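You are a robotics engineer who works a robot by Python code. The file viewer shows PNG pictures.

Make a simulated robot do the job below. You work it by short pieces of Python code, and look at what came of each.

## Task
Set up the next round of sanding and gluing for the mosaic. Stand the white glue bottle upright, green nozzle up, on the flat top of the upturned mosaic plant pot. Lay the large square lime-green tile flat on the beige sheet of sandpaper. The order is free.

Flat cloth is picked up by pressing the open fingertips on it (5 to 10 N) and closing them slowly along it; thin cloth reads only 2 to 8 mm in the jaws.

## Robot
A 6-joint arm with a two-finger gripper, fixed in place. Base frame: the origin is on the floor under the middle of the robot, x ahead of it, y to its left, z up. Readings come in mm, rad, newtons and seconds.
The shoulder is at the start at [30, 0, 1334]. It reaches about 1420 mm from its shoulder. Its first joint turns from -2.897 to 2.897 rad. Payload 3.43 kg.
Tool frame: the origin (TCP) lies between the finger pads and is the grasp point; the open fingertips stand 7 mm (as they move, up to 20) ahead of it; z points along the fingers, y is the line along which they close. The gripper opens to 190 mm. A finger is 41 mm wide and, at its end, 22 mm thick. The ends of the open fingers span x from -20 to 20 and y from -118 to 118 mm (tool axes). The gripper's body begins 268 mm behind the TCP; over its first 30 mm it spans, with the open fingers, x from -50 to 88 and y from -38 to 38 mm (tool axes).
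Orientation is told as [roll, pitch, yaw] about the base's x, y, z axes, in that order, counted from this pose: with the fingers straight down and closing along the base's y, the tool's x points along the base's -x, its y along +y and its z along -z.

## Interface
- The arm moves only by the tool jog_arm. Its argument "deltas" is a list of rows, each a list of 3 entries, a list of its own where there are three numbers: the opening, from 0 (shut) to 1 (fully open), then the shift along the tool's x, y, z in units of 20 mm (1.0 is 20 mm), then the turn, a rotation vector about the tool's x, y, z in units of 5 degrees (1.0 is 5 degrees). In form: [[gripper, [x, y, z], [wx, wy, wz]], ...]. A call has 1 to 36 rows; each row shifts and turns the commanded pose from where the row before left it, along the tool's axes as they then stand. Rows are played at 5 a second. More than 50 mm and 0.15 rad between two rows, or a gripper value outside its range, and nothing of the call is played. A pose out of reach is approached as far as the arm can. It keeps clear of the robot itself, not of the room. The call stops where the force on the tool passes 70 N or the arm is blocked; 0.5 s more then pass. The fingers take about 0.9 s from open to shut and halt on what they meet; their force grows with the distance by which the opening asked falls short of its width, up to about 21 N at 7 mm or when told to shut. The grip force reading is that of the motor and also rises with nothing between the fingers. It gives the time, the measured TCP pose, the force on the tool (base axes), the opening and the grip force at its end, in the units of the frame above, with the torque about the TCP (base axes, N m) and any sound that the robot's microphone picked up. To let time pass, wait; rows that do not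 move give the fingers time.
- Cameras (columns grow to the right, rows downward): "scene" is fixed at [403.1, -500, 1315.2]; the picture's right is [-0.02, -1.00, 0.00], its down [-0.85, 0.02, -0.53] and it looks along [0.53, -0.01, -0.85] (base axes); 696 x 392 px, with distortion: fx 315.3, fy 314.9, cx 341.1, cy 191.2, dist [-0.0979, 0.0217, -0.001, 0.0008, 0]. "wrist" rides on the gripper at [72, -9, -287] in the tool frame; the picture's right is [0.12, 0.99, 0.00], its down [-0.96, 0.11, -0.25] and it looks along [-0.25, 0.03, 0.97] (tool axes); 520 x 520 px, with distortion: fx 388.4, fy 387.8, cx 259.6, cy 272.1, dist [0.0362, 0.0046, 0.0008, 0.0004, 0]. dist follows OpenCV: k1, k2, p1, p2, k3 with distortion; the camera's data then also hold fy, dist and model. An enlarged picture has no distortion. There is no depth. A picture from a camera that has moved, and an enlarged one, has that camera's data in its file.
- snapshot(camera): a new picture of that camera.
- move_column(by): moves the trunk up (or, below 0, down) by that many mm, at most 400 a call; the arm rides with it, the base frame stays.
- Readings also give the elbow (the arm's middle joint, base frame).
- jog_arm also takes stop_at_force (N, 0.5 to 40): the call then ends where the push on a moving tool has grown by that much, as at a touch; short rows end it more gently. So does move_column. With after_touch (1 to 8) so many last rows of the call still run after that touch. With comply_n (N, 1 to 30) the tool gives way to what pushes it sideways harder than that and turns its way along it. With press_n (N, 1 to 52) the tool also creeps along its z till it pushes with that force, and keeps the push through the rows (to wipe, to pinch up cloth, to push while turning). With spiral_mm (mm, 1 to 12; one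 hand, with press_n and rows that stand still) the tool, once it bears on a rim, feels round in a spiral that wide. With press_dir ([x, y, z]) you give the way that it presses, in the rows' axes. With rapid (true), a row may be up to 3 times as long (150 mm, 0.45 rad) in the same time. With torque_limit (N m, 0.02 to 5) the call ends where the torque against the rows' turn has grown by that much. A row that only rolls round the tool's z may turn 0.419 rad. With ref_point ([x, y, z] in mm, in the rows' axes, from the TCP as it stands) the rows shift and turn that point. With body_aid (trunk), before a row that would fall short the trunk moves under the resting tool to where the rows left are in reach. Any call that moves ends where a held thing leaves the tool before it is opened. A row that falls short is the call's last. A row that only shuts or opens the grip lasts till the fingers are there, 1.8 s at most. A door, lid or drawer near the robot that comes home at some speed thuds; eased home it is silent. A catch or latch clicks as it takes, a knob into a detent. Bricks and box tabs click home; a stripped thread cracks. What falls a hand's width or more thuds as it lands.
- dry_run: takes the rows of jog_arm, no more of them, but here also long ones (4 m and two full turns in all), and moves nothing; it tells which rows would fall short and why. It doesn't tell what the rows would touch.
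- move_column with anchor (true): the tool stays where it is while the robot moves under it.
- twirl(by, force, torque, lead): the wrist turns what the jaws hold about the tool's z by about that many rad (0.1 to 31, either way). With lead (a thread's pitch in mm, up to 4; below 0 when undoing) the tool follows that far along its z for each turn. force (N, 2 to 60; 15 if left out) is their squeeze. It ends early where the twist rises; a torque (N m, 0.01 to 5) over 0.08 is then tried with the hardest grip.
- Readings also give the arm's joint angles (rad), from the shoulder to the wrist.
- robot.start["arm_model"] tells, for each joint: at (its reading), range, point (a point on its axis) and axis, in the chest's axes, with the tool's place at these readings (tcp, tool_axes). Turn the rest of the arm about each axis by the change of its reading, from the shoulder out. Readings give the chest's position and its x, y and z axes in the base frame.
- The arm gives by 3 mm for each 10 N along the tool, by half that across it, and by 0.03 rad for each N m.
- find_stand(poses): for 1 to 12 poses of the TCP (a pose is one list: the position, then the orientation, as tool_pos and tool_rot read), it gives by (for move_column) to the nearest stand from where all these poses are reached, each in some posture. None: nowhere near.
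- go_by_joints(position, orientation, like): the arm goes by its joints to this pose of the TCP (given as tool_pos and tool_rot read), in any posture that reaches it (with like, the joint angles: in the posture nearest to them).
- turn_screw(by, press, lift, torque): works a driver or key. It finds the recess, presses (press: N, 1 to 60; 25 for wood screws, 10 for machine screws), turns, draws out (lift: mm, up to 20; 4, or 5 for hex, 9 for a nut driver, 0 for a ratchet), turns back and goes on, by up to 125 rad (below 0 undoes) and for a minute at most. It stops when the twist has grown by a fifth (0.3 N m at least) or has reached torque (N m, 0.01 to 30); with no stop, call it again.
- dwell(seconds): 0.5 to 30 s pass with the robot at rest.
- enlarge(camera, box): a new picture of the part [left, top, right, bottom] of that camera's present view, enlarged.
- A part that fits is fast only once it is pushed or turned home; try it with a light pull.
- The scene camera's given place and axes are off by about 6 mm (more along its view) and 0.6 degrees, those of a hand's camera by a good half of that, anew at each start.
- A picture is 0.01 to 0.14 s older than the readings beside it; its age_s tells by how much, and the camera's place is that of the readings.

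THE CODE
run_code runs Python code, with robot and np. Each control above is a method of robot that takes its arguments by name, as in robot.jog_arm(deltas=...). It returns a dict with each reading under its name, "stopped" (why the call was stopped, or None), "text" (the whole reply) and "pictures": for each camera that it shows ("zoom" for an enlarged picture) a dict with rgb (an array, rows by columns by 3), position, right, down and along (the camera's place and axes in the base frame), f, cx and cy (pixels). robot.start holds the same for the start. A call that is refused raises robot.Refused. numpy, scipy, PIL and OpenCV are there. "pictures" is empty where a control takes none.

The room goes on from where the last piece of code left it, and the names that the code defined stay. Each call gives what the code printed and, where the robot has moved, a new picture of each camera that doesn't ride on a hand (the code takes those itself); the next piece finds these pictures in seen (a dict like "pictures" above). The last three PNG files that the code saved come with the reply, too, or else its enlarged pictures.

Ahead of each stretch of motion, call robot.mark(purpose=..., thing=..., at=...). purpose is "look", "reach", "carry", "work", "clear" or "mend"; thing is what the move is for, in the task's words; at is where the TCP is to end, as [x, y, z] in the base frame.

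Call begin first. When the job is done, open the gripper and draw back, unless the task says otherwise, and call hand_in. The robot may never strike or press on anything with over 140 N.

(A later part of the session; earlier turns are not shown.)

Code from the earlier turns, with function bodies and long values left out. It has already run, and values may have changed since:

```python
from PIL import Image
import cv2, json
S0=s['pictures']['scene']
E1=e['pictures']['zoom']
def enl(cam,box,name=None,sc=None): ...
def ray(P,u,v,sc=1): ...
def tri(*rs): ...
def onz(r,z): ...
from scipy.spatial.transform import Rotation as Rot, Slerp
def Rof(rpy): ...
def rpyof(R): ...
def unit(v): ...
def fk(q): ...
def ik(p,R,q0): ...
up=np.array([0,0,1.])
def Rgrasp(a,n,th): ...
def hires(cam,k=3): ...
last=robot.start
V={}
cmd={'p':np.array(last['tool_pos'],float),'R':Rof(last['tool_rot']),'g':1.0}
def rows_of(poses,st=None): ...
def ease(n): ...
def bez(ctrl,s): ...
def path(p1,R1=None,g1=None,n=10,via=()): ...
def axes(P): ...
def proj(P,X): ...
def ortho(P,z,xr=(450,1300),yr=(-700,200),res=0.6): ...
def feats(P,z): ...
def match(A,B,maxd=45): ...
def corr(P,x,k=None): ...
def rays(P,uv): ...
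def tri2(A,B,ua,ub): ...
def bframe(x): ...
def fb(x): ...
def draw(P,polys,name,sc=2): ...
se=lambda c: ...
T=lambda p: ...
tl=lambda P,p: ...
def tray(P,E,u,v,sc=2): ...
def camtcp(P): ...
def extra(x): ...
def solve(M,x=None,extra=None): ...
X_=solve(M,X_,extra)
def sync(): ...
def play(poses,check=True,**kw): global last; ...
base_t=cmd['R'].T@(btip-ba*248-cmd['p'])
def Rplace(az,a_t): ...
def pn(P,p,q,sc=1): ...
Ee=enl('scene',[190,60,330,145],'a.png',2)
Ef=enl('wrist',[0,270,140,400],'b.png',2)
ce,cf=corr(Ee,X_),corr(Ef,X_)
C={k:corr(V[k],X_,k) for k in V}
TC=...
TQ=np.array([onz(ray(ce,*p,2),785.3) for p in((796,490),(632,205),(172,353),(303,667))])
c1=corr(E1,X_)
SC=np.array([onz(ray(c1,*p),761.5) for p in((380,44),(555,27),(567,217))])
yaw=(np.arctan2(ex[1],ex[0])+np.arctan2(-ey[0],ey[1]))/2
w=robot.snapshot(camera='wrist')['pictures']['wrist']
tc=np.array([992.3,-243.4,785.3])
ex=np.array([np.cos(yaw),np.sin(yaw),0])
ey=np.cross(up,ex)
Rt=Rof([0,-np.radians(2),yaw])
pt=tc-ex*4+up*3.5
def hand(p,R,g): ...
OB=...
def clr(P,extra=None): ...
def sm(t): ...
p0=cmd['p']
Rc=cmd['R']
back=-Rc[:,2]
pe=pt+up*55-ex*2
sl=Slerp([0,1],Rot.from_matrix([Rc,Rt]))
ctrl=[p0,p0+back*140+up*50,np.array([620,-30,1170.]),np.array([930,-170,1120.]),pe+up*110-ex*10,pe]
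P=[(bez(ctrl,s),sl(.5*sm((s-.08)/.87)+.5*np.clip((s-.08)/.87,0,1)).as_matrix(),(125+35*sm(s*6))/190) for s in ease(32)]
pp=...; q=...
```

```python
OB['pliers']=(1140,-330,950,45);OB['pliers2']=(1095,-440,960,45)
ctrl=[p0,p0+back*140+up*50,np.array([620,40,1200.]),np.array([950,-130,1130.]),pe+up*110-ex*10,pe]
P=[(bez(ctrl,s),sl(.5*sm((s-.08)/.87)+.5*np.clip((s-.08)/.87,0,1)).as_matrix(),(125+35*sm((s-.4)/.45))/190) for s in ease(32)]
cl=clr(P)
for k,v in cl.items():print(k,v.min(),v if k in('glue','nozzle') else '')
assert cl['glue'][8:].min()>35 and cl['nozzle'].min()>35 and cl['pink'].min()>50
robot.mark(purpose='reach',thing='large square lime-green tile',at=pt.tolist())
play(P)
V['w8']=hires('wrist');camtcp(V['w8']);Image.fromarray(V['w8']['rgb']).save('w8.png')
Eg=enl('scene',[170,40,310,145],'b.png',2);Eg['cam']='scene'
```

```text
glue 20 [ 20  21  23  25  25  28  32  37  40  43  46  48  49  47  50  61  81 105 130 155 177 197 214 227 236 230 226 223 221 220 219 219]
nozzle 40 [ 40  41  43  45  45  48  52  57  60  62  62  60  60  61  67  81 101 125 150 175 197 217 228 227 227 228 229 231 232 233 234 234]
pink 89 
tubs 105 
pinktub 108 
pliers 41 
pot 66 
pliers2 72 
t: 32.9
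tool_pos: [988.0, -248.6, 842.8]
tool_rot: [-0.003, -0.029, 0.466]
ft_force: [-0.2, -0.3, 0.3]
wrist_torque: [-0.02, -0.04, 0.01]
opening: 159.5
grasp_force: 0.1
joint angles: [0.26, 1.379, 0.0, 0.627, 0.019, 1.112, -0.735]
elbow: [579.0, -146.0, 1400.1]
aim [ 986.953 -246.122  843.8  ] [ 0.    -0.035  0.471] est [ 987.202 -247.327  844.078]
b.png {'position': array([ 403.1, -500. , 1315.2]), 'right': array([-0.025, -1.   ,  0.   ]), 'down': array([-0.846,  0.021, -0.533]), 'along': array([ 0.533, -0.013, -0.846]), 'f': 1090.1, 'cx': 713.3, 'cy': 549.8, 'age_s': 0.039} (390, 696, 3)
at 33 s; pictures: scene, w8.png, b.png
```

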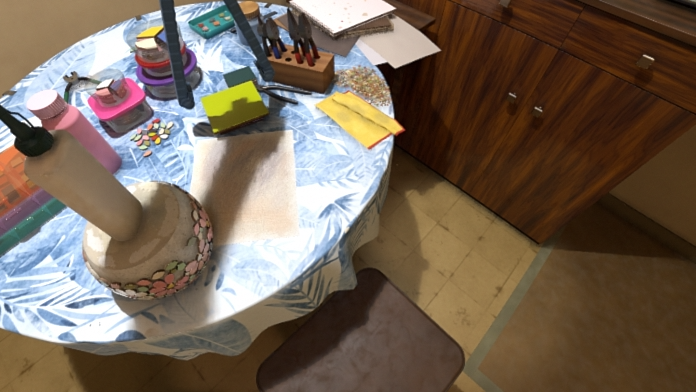

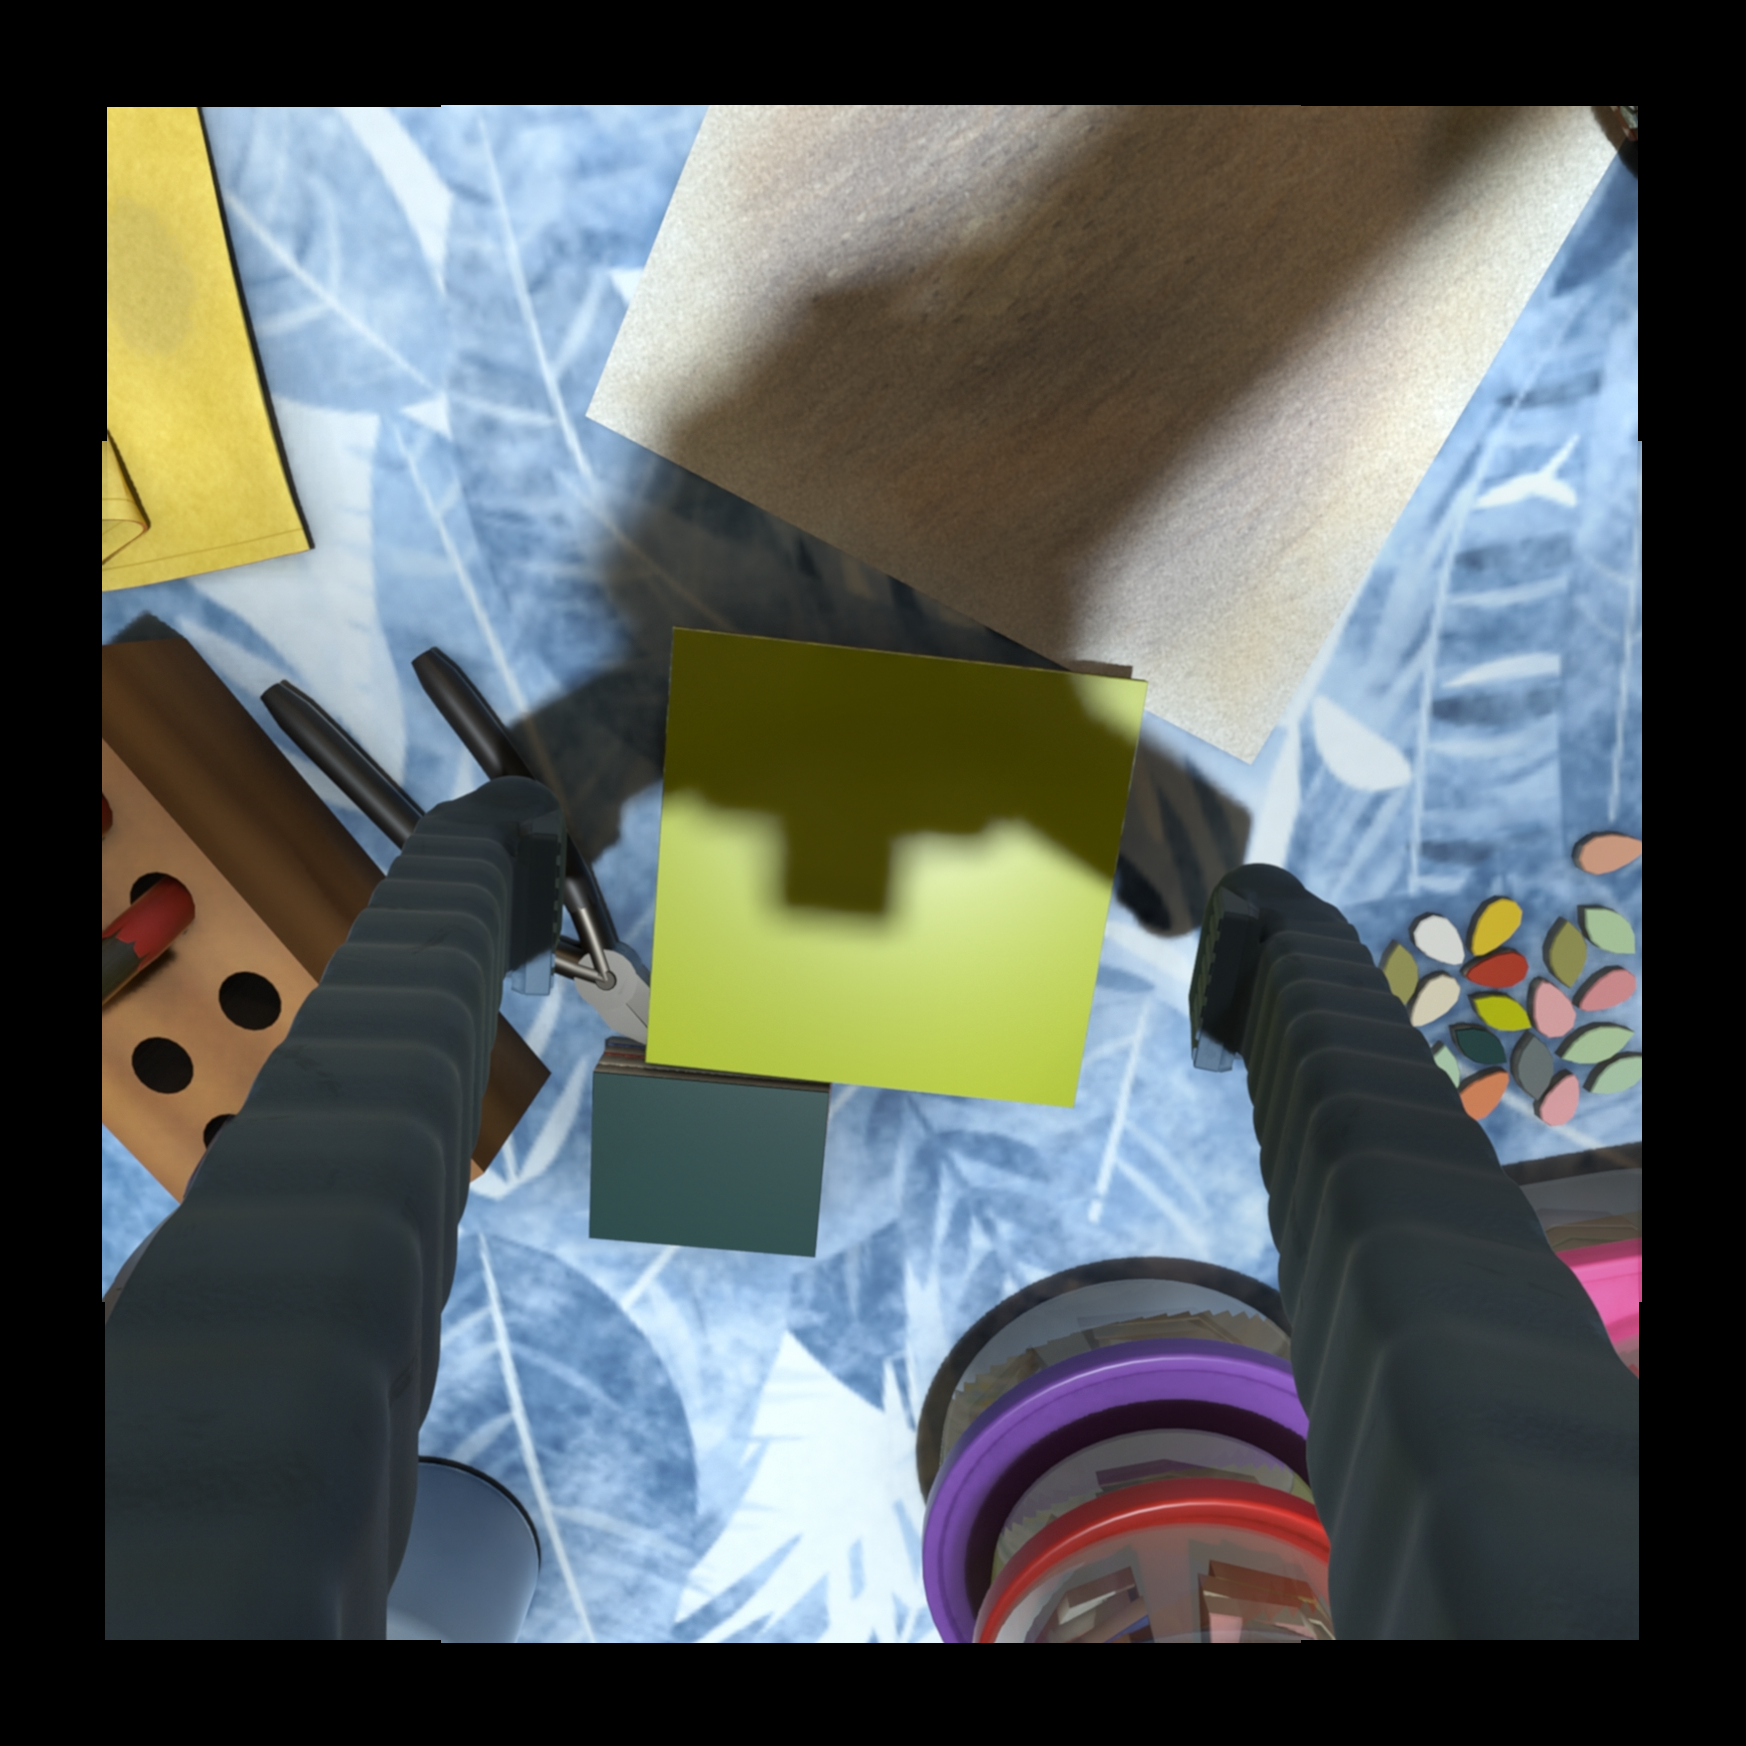

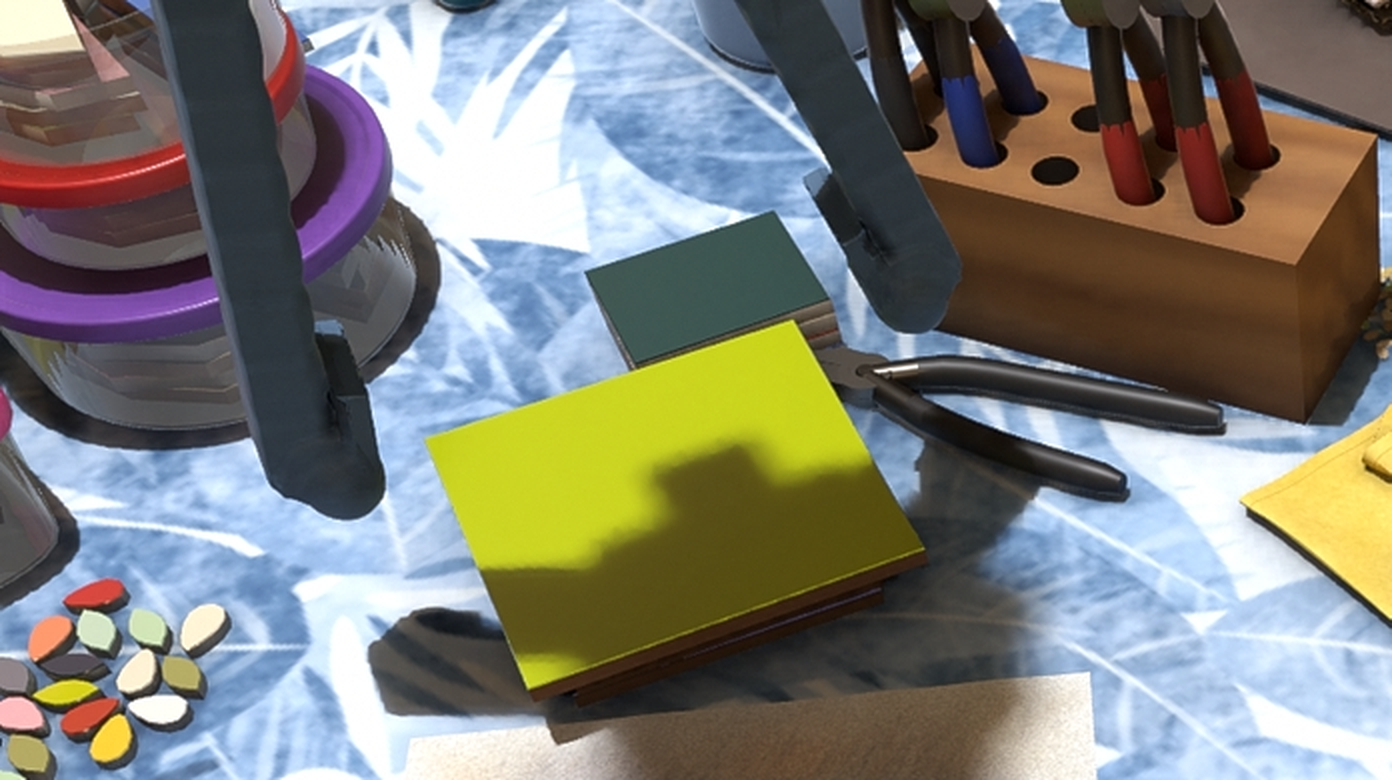

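```python
C['w8']=corr(V['w8'],X_);W8=V['w8']
uv=((673,628),(645,1062),(1074,1108),(1147,682))
for u,p in zip(uv,((796,490),(632,205),(172,353),(303,667))):print(tri(ray(C['w8'],*u),ray(ce,*p,2)))
Q=np.array([onz(ray(C['w8'],*u),785.3) for u in uv]);print(Q.mean(0),np.linalg.norm(Q-np.roll(Q,1,0),axis=1))
e1=Q[1]+Q[2]-Q[0]-Q[3];print('yaw',np.arctan2(e1[1],e1[0]))
def profile(Wv,name,ycs=(88,-88)):
    ims=[]
    for yc in ycs:
        c=proj({**corr({**S0,'cam':'scene'},X_)},Wv['tp']+Wv['tR']@np.array([18,yc,-8]))
        E=robot.enlarge(camera='scene',box=[int(c[0]-55),int(c[1]-30),int(c[0]+61),int(c[1]+35)])['pictures']['zoom'];E['cam']='scene';E=corr(E,X_)
        ys=yc+35-np.arange(700)/10;zs=-42+np.arange(750)/10;Y,Z=np.meshgrid(ys,zs)
        G=Wv['tp']+np.stack([np.full_like(Y,18),Y,Z],-1)@Wv['tR'].T;u=proj(E,G).astype(np.float32)
        im=cv2.remap(E['rgb'],u[...,0],u[...,1],cv2.INTER_CUBIC);im=(255*(im/255)**.6).astype(np.uint8)
        for z in range(-40,31,10):cv2.line(im,(0,(z+42)*10),(700,(z+42)*10),(255,0,0),1);cv2.putText(im,str(z),(2,(z+42)*10-2),0,.5,(255,0,0))
        for y in range(-130,131,10):
            x=int((yc+35-y)*10);cv2.line(im,(x,0),(x,750),(255,0,0),1);cv2.putText(im,str(y),(x+2,745),0,.5,(255,0,0))
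        ims.append(im)
    Image.fromarray(np.hstack(ims)).save(name)
profile(W8,'a.png')
```

```text
(array([ 963.106, -333.889,  786.386]), [0.1, 0.1])
(array([1082.417, -273.458,  786.31 ]), [0.0, 0.0])
(array([1020.505, -152.774,  786.932]), [0.4, 0.4])
(array([ 901.623, -213.116,  785.997]), [0.3, 0.3])
[ 992.139 -242.923  785.3  ] [136.134 134.136 136.663 134.102]
yaw 0.47010746132044184
at 33 s; pictures: a.png
```

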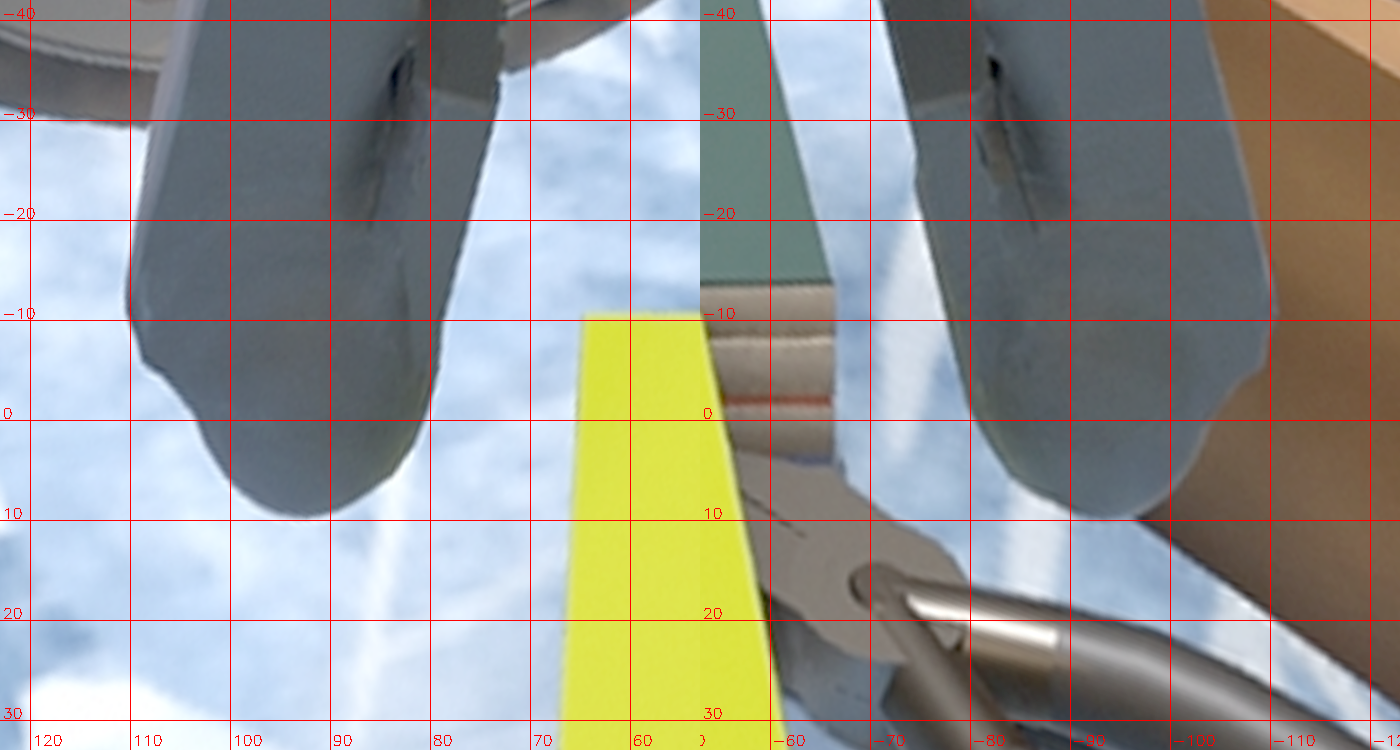

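```python
tc=np.array([992.0,-243.1,786.2]);pt=tc-ex*3.5+up*1.3
play(path(pt+up*16-ex*.5,Rt,151/190,n=5))
play(path(pt,Rt,n=4),stop_at_force=3)
V['w9']=hires('wrist');camtcp(V['w9']);Image.fromarray(V['w9']['rgb']).save('w9.png')
enl('scene',[190,60,330,145],'b.png',2);
```

```text
t: 34.5
tool_pos: [988.3, -244.3, 802.8]
tool_rot: [0.002, -0.033, 0.474]
ft_force: [-0.7, -0.4, -0.4]
wrist_torque: [0.0, -0.01, 0.0]
opening: 150.1
grasp_force: 0.1
joint angles: [0.26, 1.435, 0.0, 0.592, 0.028, 1.089, -0.749]
elbow: [582.5, -148.0, 1368.3]
aim [ 988.435 -244.915  803.5  ] [-0.    -0.035  0.471] est [ 987.764 -243.494  802.688]
t: 35.8
tool_pos: [989.6, -246.5, 788.5]
tool_rot: [0.002, -0.033, 0.474]
ft_force: [0.5, 0.0, -0.6]
wrist_torque: [-0.02, 0.01, 0.01]
opening: 150.1
grasp_force: 0.0
joint angles: [0.262, 1.47, 0.0, 0.546, 0.028, 1.1, -0.75]
elbow: [579.1, -147.8, 1348.1]
aim [ 988.881 -244.688  787.5  ] [-0.    -0.035  0.471] est [ 989.222 -245.254  787.659]
b.png {'position': array([ 403.1, -500. , 1315.2]), 'right': array([-0.025, -1.   ,  0.   ]), 'down': array([-0.846,  0.021, -0.533]), 'along': array([ 0.533, -0.013, -0.846]), 'f': 1362.1, 'cx': 711.7, 'cy': 589.4, 'age_s': 0.036} (390, 696, 3)
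at 36 s; pictures: scene, w9.png, b.png
```

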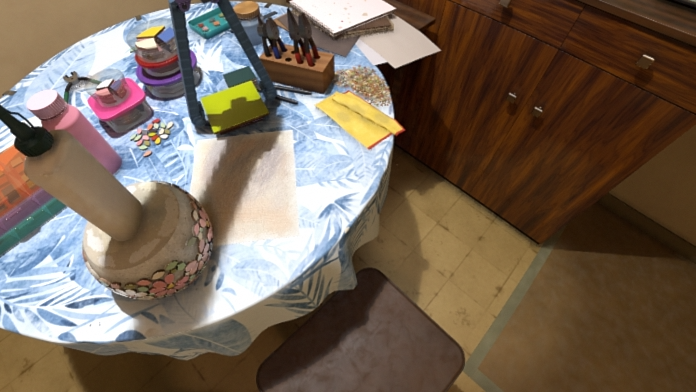

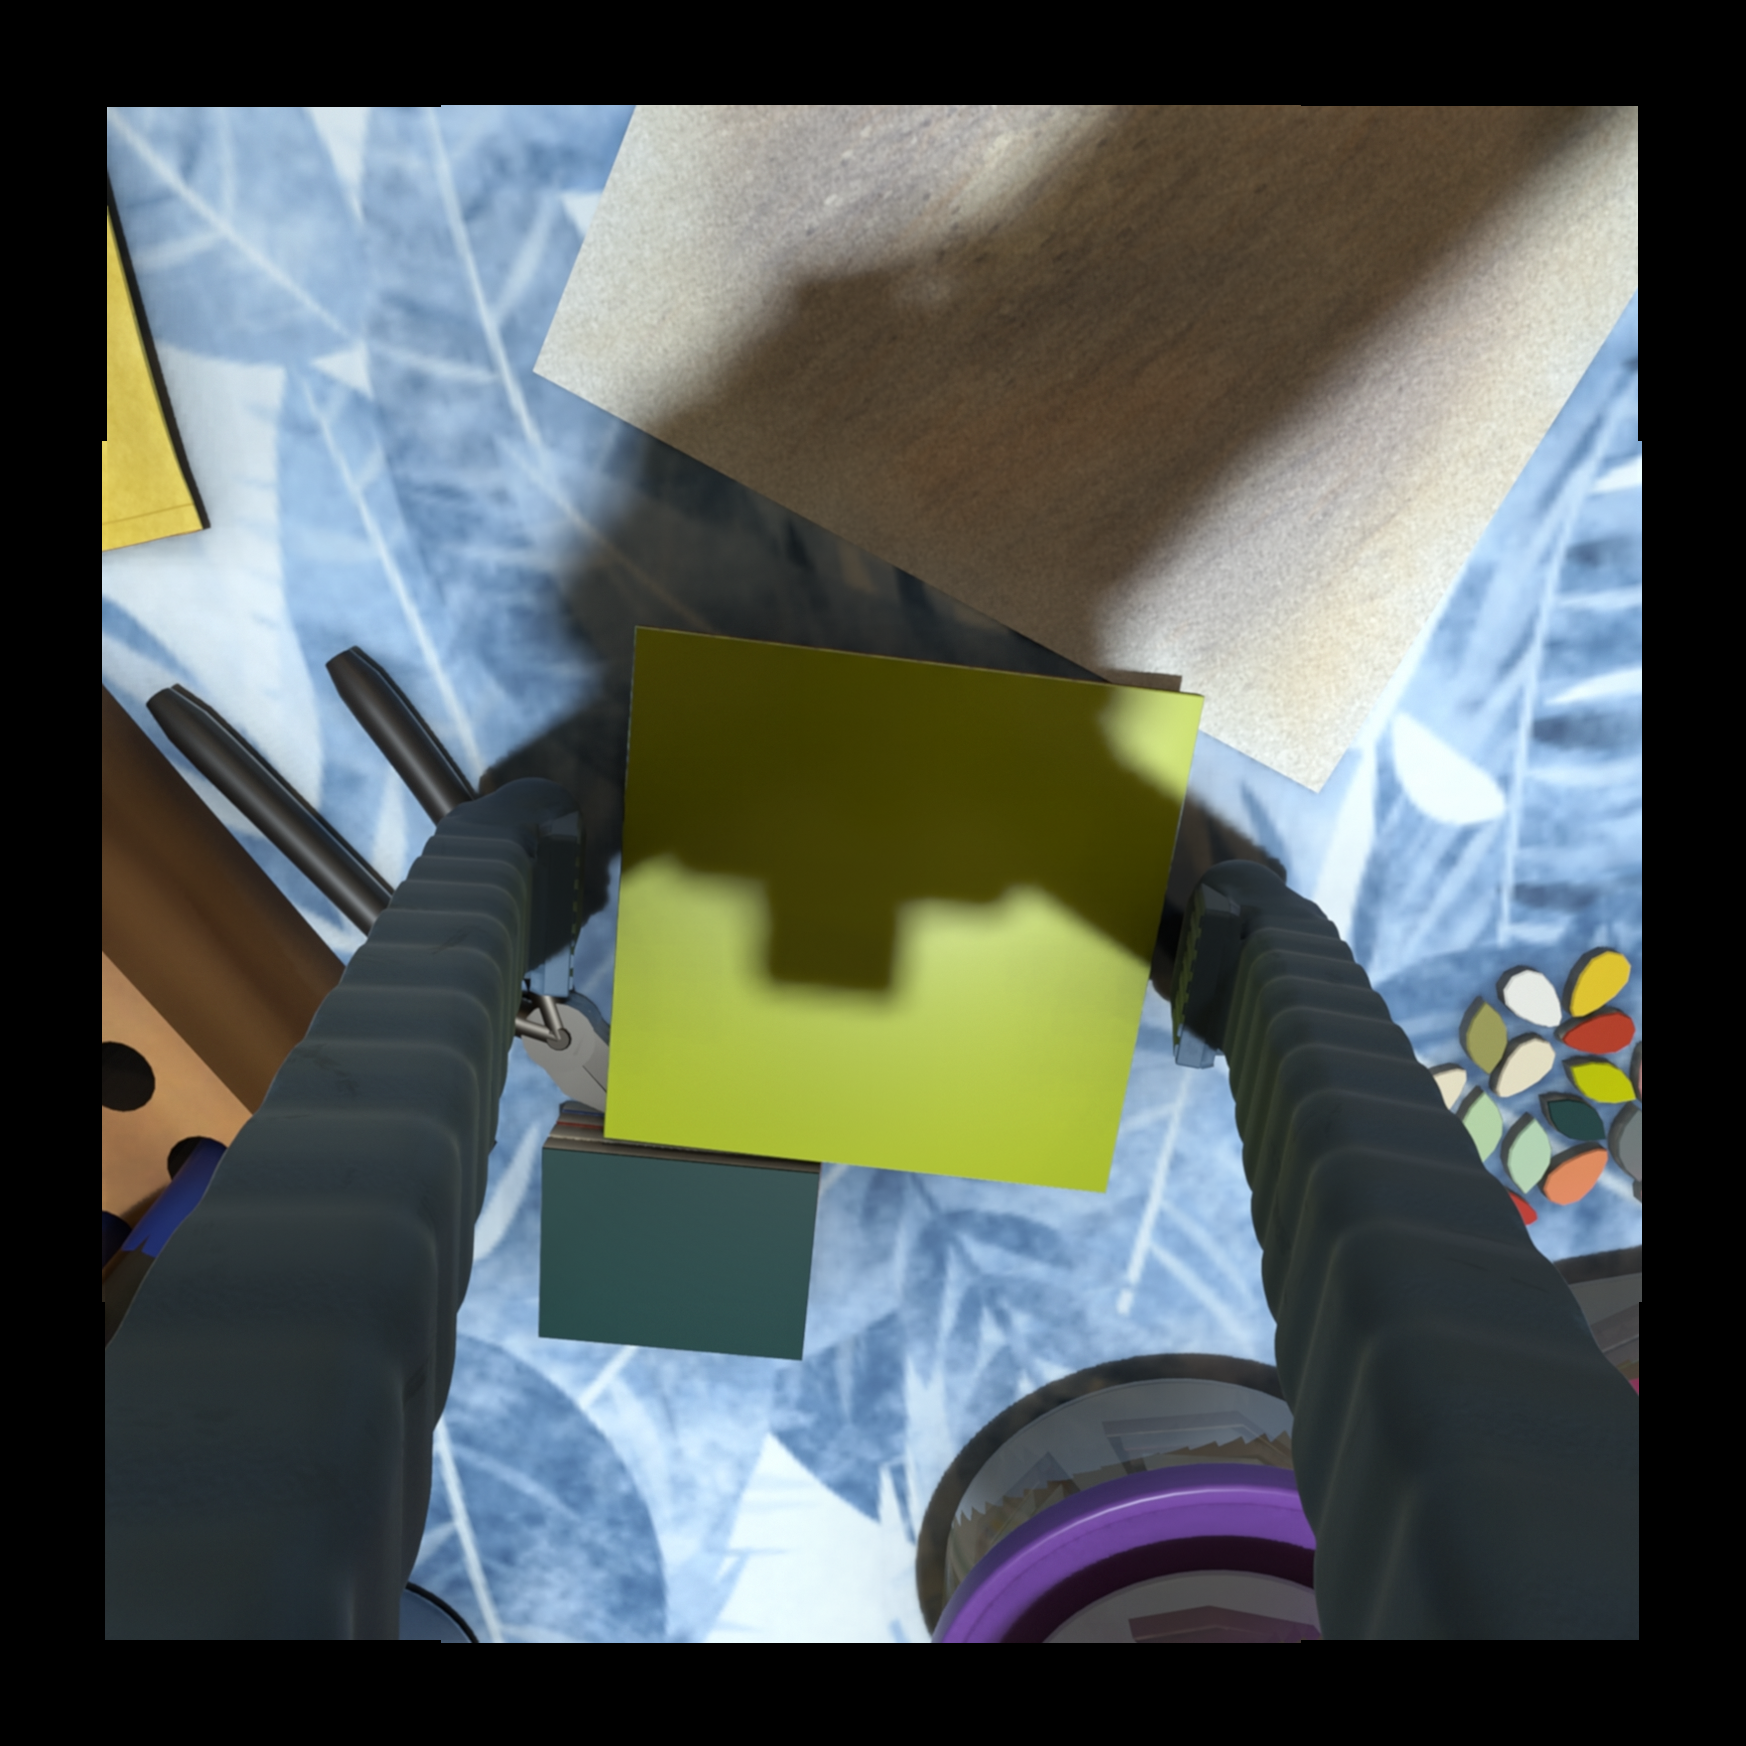

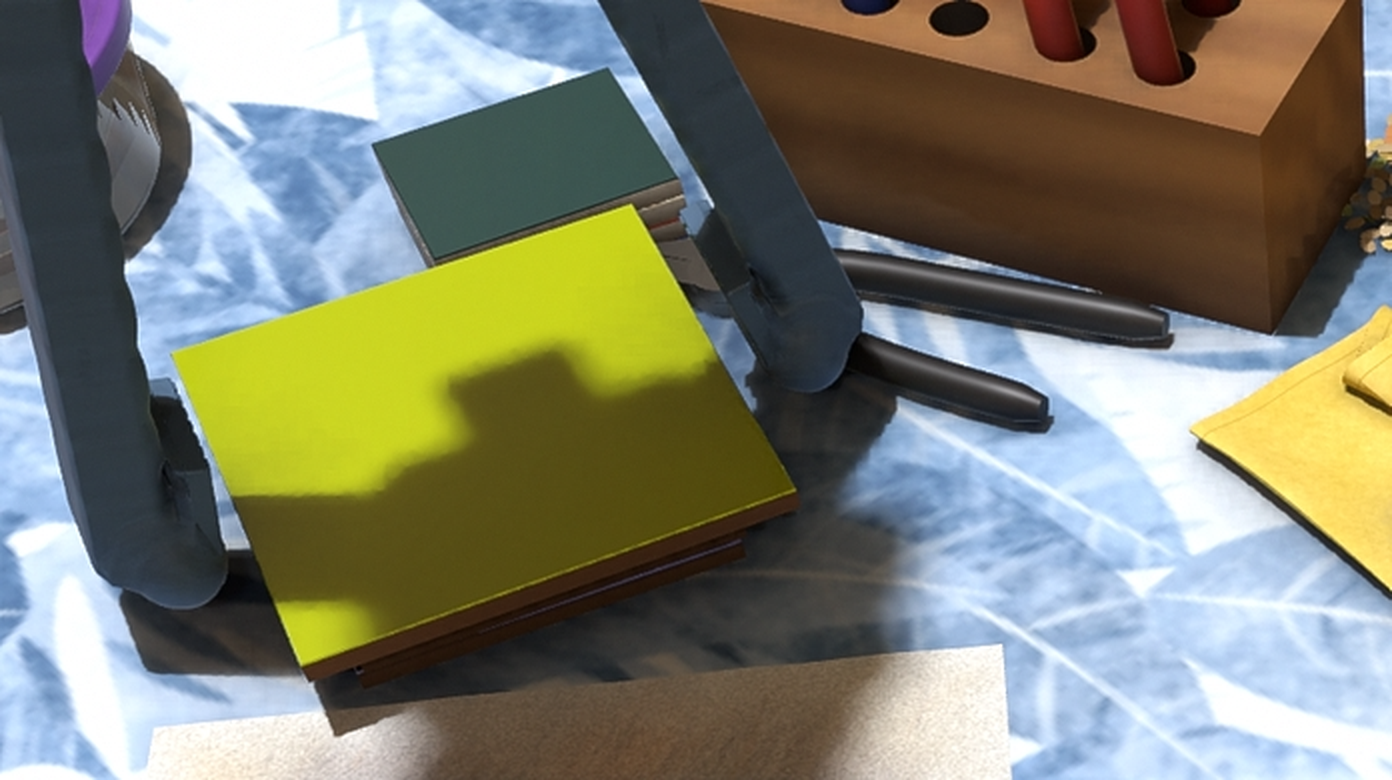

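```python
C['w9']=corr(V['w9'],X_)
uv9=((636,627),(604,1137),(1105,1193),(1204,696))
T9=np.array([tl(V['w9'],tri(ray(C['w9'],*u),ray(ce,*p,2))[0]) for u,p in zip(uv9,((796,490),(632,205),(172,353),(303,667)))]);print(T9,T9.mean(0))
off=T9.mean(0);assert abs(off[1])<4 and -2<off[2]<4
p1=cmd['p']+cmd['R']@np.array([0,off[1],max(0,off[2]-1.2)])
play([(p1,cmd['R'],g/190) for g in(145,140,136,132,126,0)],check=False)
assert 128<last['opening']<142
SCc=(SC[0]+SC[2])/2
robot.mark(purpose='carry',thing='large square lime-green tile',at=[795,-295,775])
play(path(cmd['p']+up*14-ex*5,n=4,via=[cmd['p']+up*8]))
V['w10']=hires('wrist');camtcp(V['w10']);Image.fromarray(V['w10']['rgb']).save('w10.png')
Eh=enl('scene',[190,60,330,145],'b.png',2);Eh['cam']='scene'
```

```text
[[ 62.997 -66.847  -0.644]
 [-70.767 -67.619   4.415]
 [-69.784  67.607   2.621]
 [ 62.889  68.592  -0.941]] [-3.666  0.433  1.363]
t: 37.7
tool_pos: [989.8, -246.6, 788.4]
tool_rot: [-0.001, -0.04, 0.465]
ft_force: [0.3, -0.9, 0.8]
mean force: [-0.09, 0.2, -0.04]
wrist_torque: [-0.01, -0.03, 0.01]
opening: 135.8
grasp_force: 20.2
joint angles: [0.264, 1.459, 0.0, 0.571, 0.03, 1.08, -0.744]
elbow: [581.4, -146.2, 1355.1]
aim [ 989.029 -244.866  787.497] [ 0.002 -0.035  0.475] est [ 990.003 -246.16   787.334]
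t: 38.8
tool_pos: [985.6, -248.8, 801.5]
tool_rot: [-0.001, -0.04, 0.465]
ft_force: [-0.2, 0.0, -1.6]
wrist_torque: [0.0, 0.0, 0.02]
opening: 135.8
grasp_force: 19.5
joint angles: [0.265, 1.419, 0.0, 0.63, 0.03, 1.061, -0.747]
elbow: [579.7, -151.3, 1377.7]
aim [ 985.548 -248.429  801.334] [ 0.    -0.04   0.466] est [ 985.97  -247.716  802.268]
b.png {'position': array([ 403.1, -500. , 1315.2]), 'right': array([-0.025, -1.   ,  0.   ]), 'down': array([-0.846,  0.021, -0.533]), 'along': array([ 0.533, -0.013, -0.846]), 'f': 1362.1, 'cx': 711.7, 'cy': 589.4, 'age_s': 0.025} (390, 696, 3)
at 39 s; pictures: scene, w10.png, b.png
```

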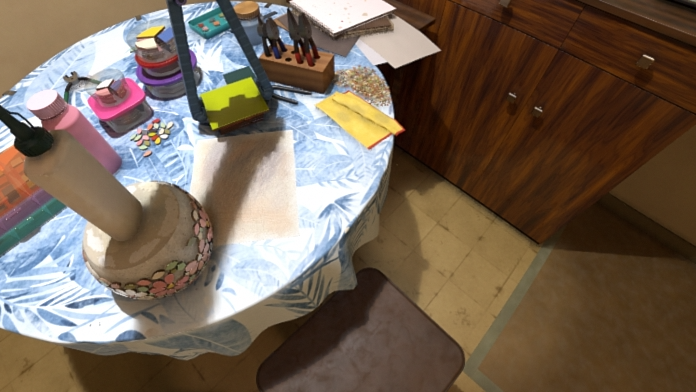

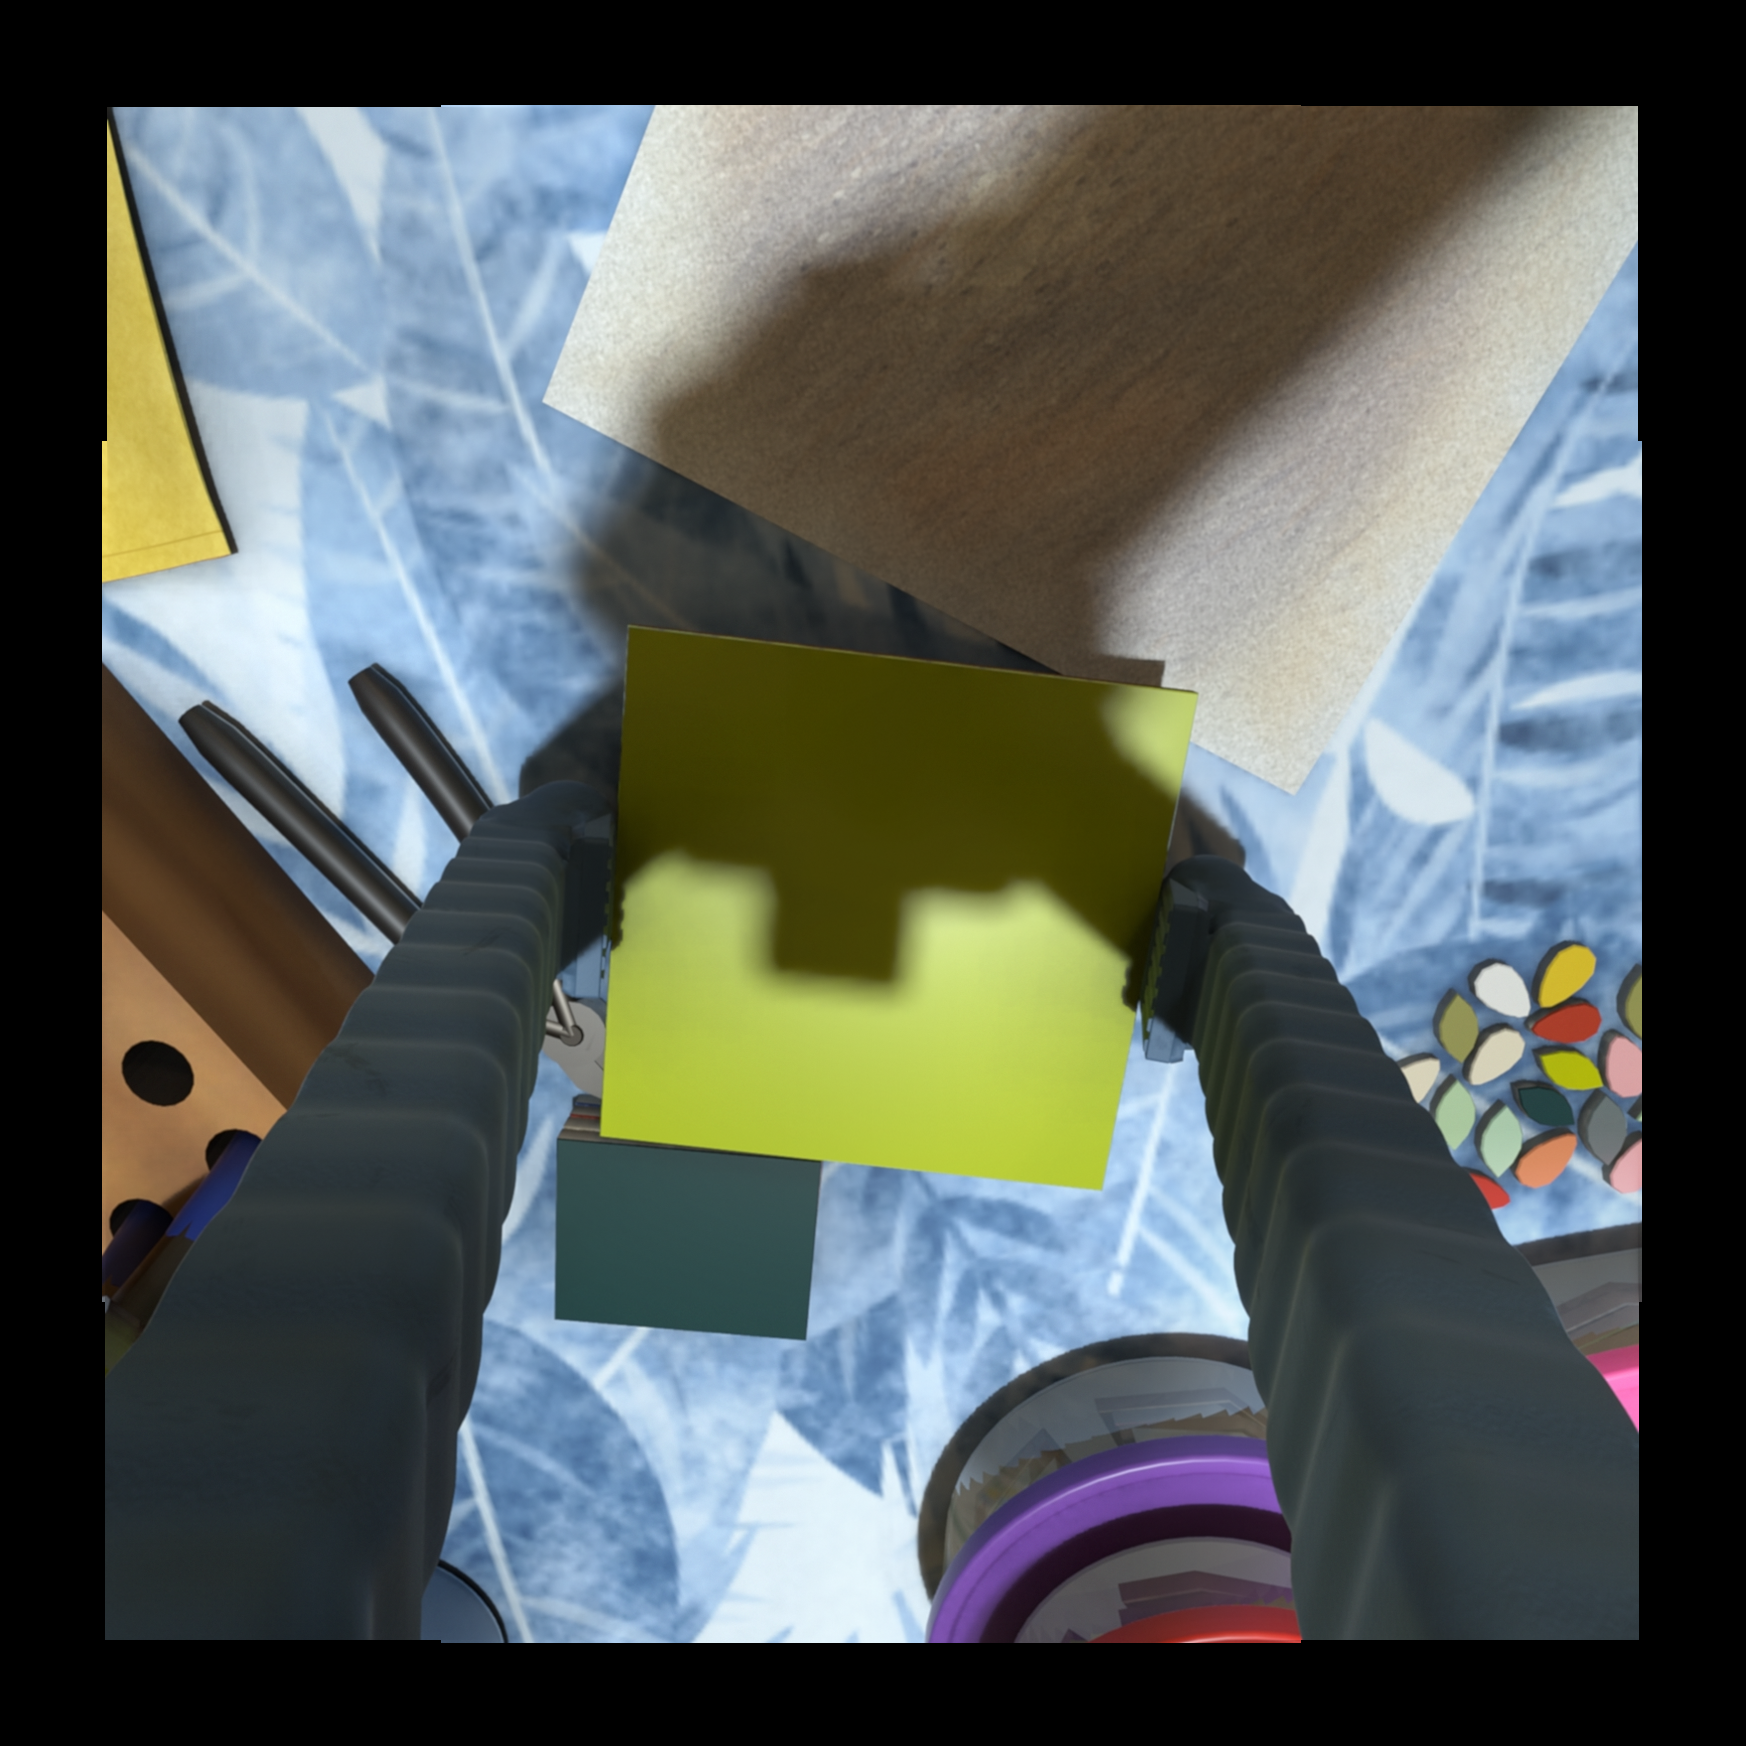

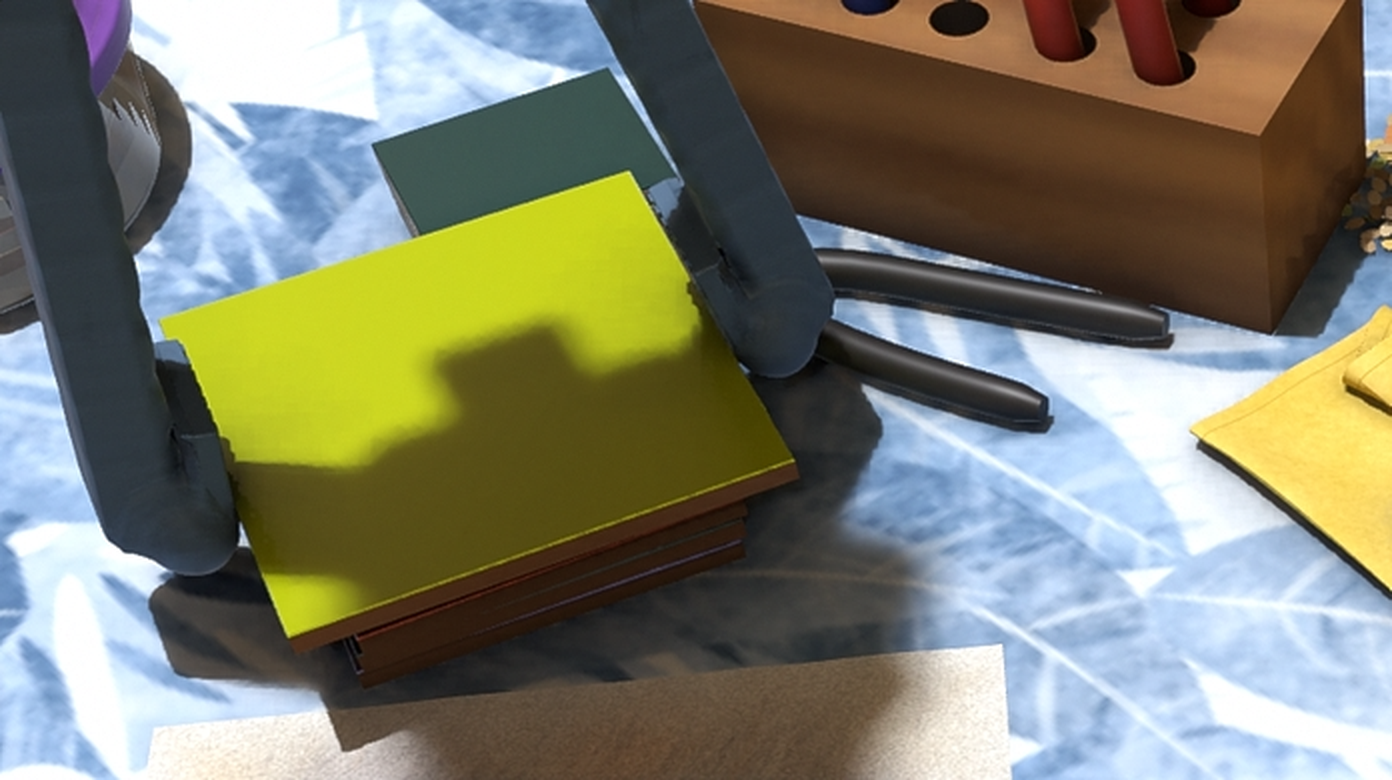

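```python
Rs=Rof([0,-0.036,0.111]);ps=np.array([805,-296,775.5])
P=path(ps+up*9,Rs,n=15,via=[cmd['p']+np.array([-40,-15,22]),ps+np.array([20,2,55])])
tq=np.array([[x-3.5,y,7] for x in(-68,68) for y in(-68,68)])
cl=clr(P+[(ps,Rs,.85)],tq);print({k:int(v.min()) for k,v in cl.items()})
q=ik(ps,Rs,last['joint angles'])[0];print(fk(q)[2].round())
assert cl['pot'].min()>12 and cl['nozzle'].min()>60
robot.mark(purpose='carry',thing='large square lime-green tile',at=ps.tolist())
play(P)
if not last['stopped']:
    p0=cmd['p'].copy();sl=Slerp([0,1],Rot.from_matrix([cmd['R'],Rs]))
    play([(p0-up*d,sl(min(1,d/4)).as_matrix(),0.) for d in np.cumsum([2,2,1.5]+[1]*9)],stop_at_force=2.5)
V['w11']=hires('wrist');camtcp(V['w11']);Image.fromarray(V['w11']['rgb']).save('w11.png')
Ei=enl('scene',[170,120,330,220],'b.png',2);Ei['cam']='scene'
```

```text
{'glue': 72, 'nozzle': 91, 'pink': 188, 'tubs': 69, 'pinktub': 127, 'pliers': 36, 'pot': 22, 'pliers2': 109}
[[  30.    0. 1157.]
 [  30.    0. 1335.]
 [ 176.  -57. 1404.]
 [ 533. -197. 1523.]
 [ 639. -238. 1433.]
 [ 790. -298. 1190.]
 [ 793. -297. 1120.]]
t: 42.0
tool_pos: [804.3, -296.7, 783.6]
tool_rot: [0.001, -0.03, 0.116]
ft_force: [-0.5, 1.6, -2.6]
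wrist_torque: [0.01, 0.01, 0.05]
opening: 135.8
grasp_force: 19.2
joint angles: [0.374, 1.143, 0.0, 1.4, 0.03, 0.572, -0.517]
elbow: [529.3, -196.3, 1530.5]
aim [ 805.  -296.   784.5] [-0.    -0.036  0.111] est [ 805.282 -296.199  784.578]
t: 44.3
tool_pos: [804.6, -296.5, 776.6]
tool_rot: [-0.001, -0.038, 0.109]
ft_force: [0.3, 0.4, -0.9]
wrist_torque: [-0.03, 0.1, -0.02]
opening: 135.8
grasp_force: 19.7
joint angles: [0.375, 1.152, 0.0, 1.403, 0.033, 0.553, -0.511]
elbow: [531.0, -201.1, 1526.9]
stopped in row 9: the force on the tool changed by as much as was asked; the commanded pose now lies on the row's line, as far along as the tool got
aim [ 805.282 -296.199  770.078] [-0.    -0.036  0.111] est [ 804.349 -295.784  776.601]
b.png {'position': array([ 403.1, -500. , 1315.2]), 'right': array([-0.025, -1.   ,  0.   ]), 'down': array([-0.846,  0.021, -0.533]), 'along': array([ 0.533, -0.013, -0.846]), 'f': 1186.9, 'cx': 702.3, 'cy': 277.2, 'age_s': 0.049} (390, 696, 3)
at 44 s; pictures: scene, w11.png, b.png
```

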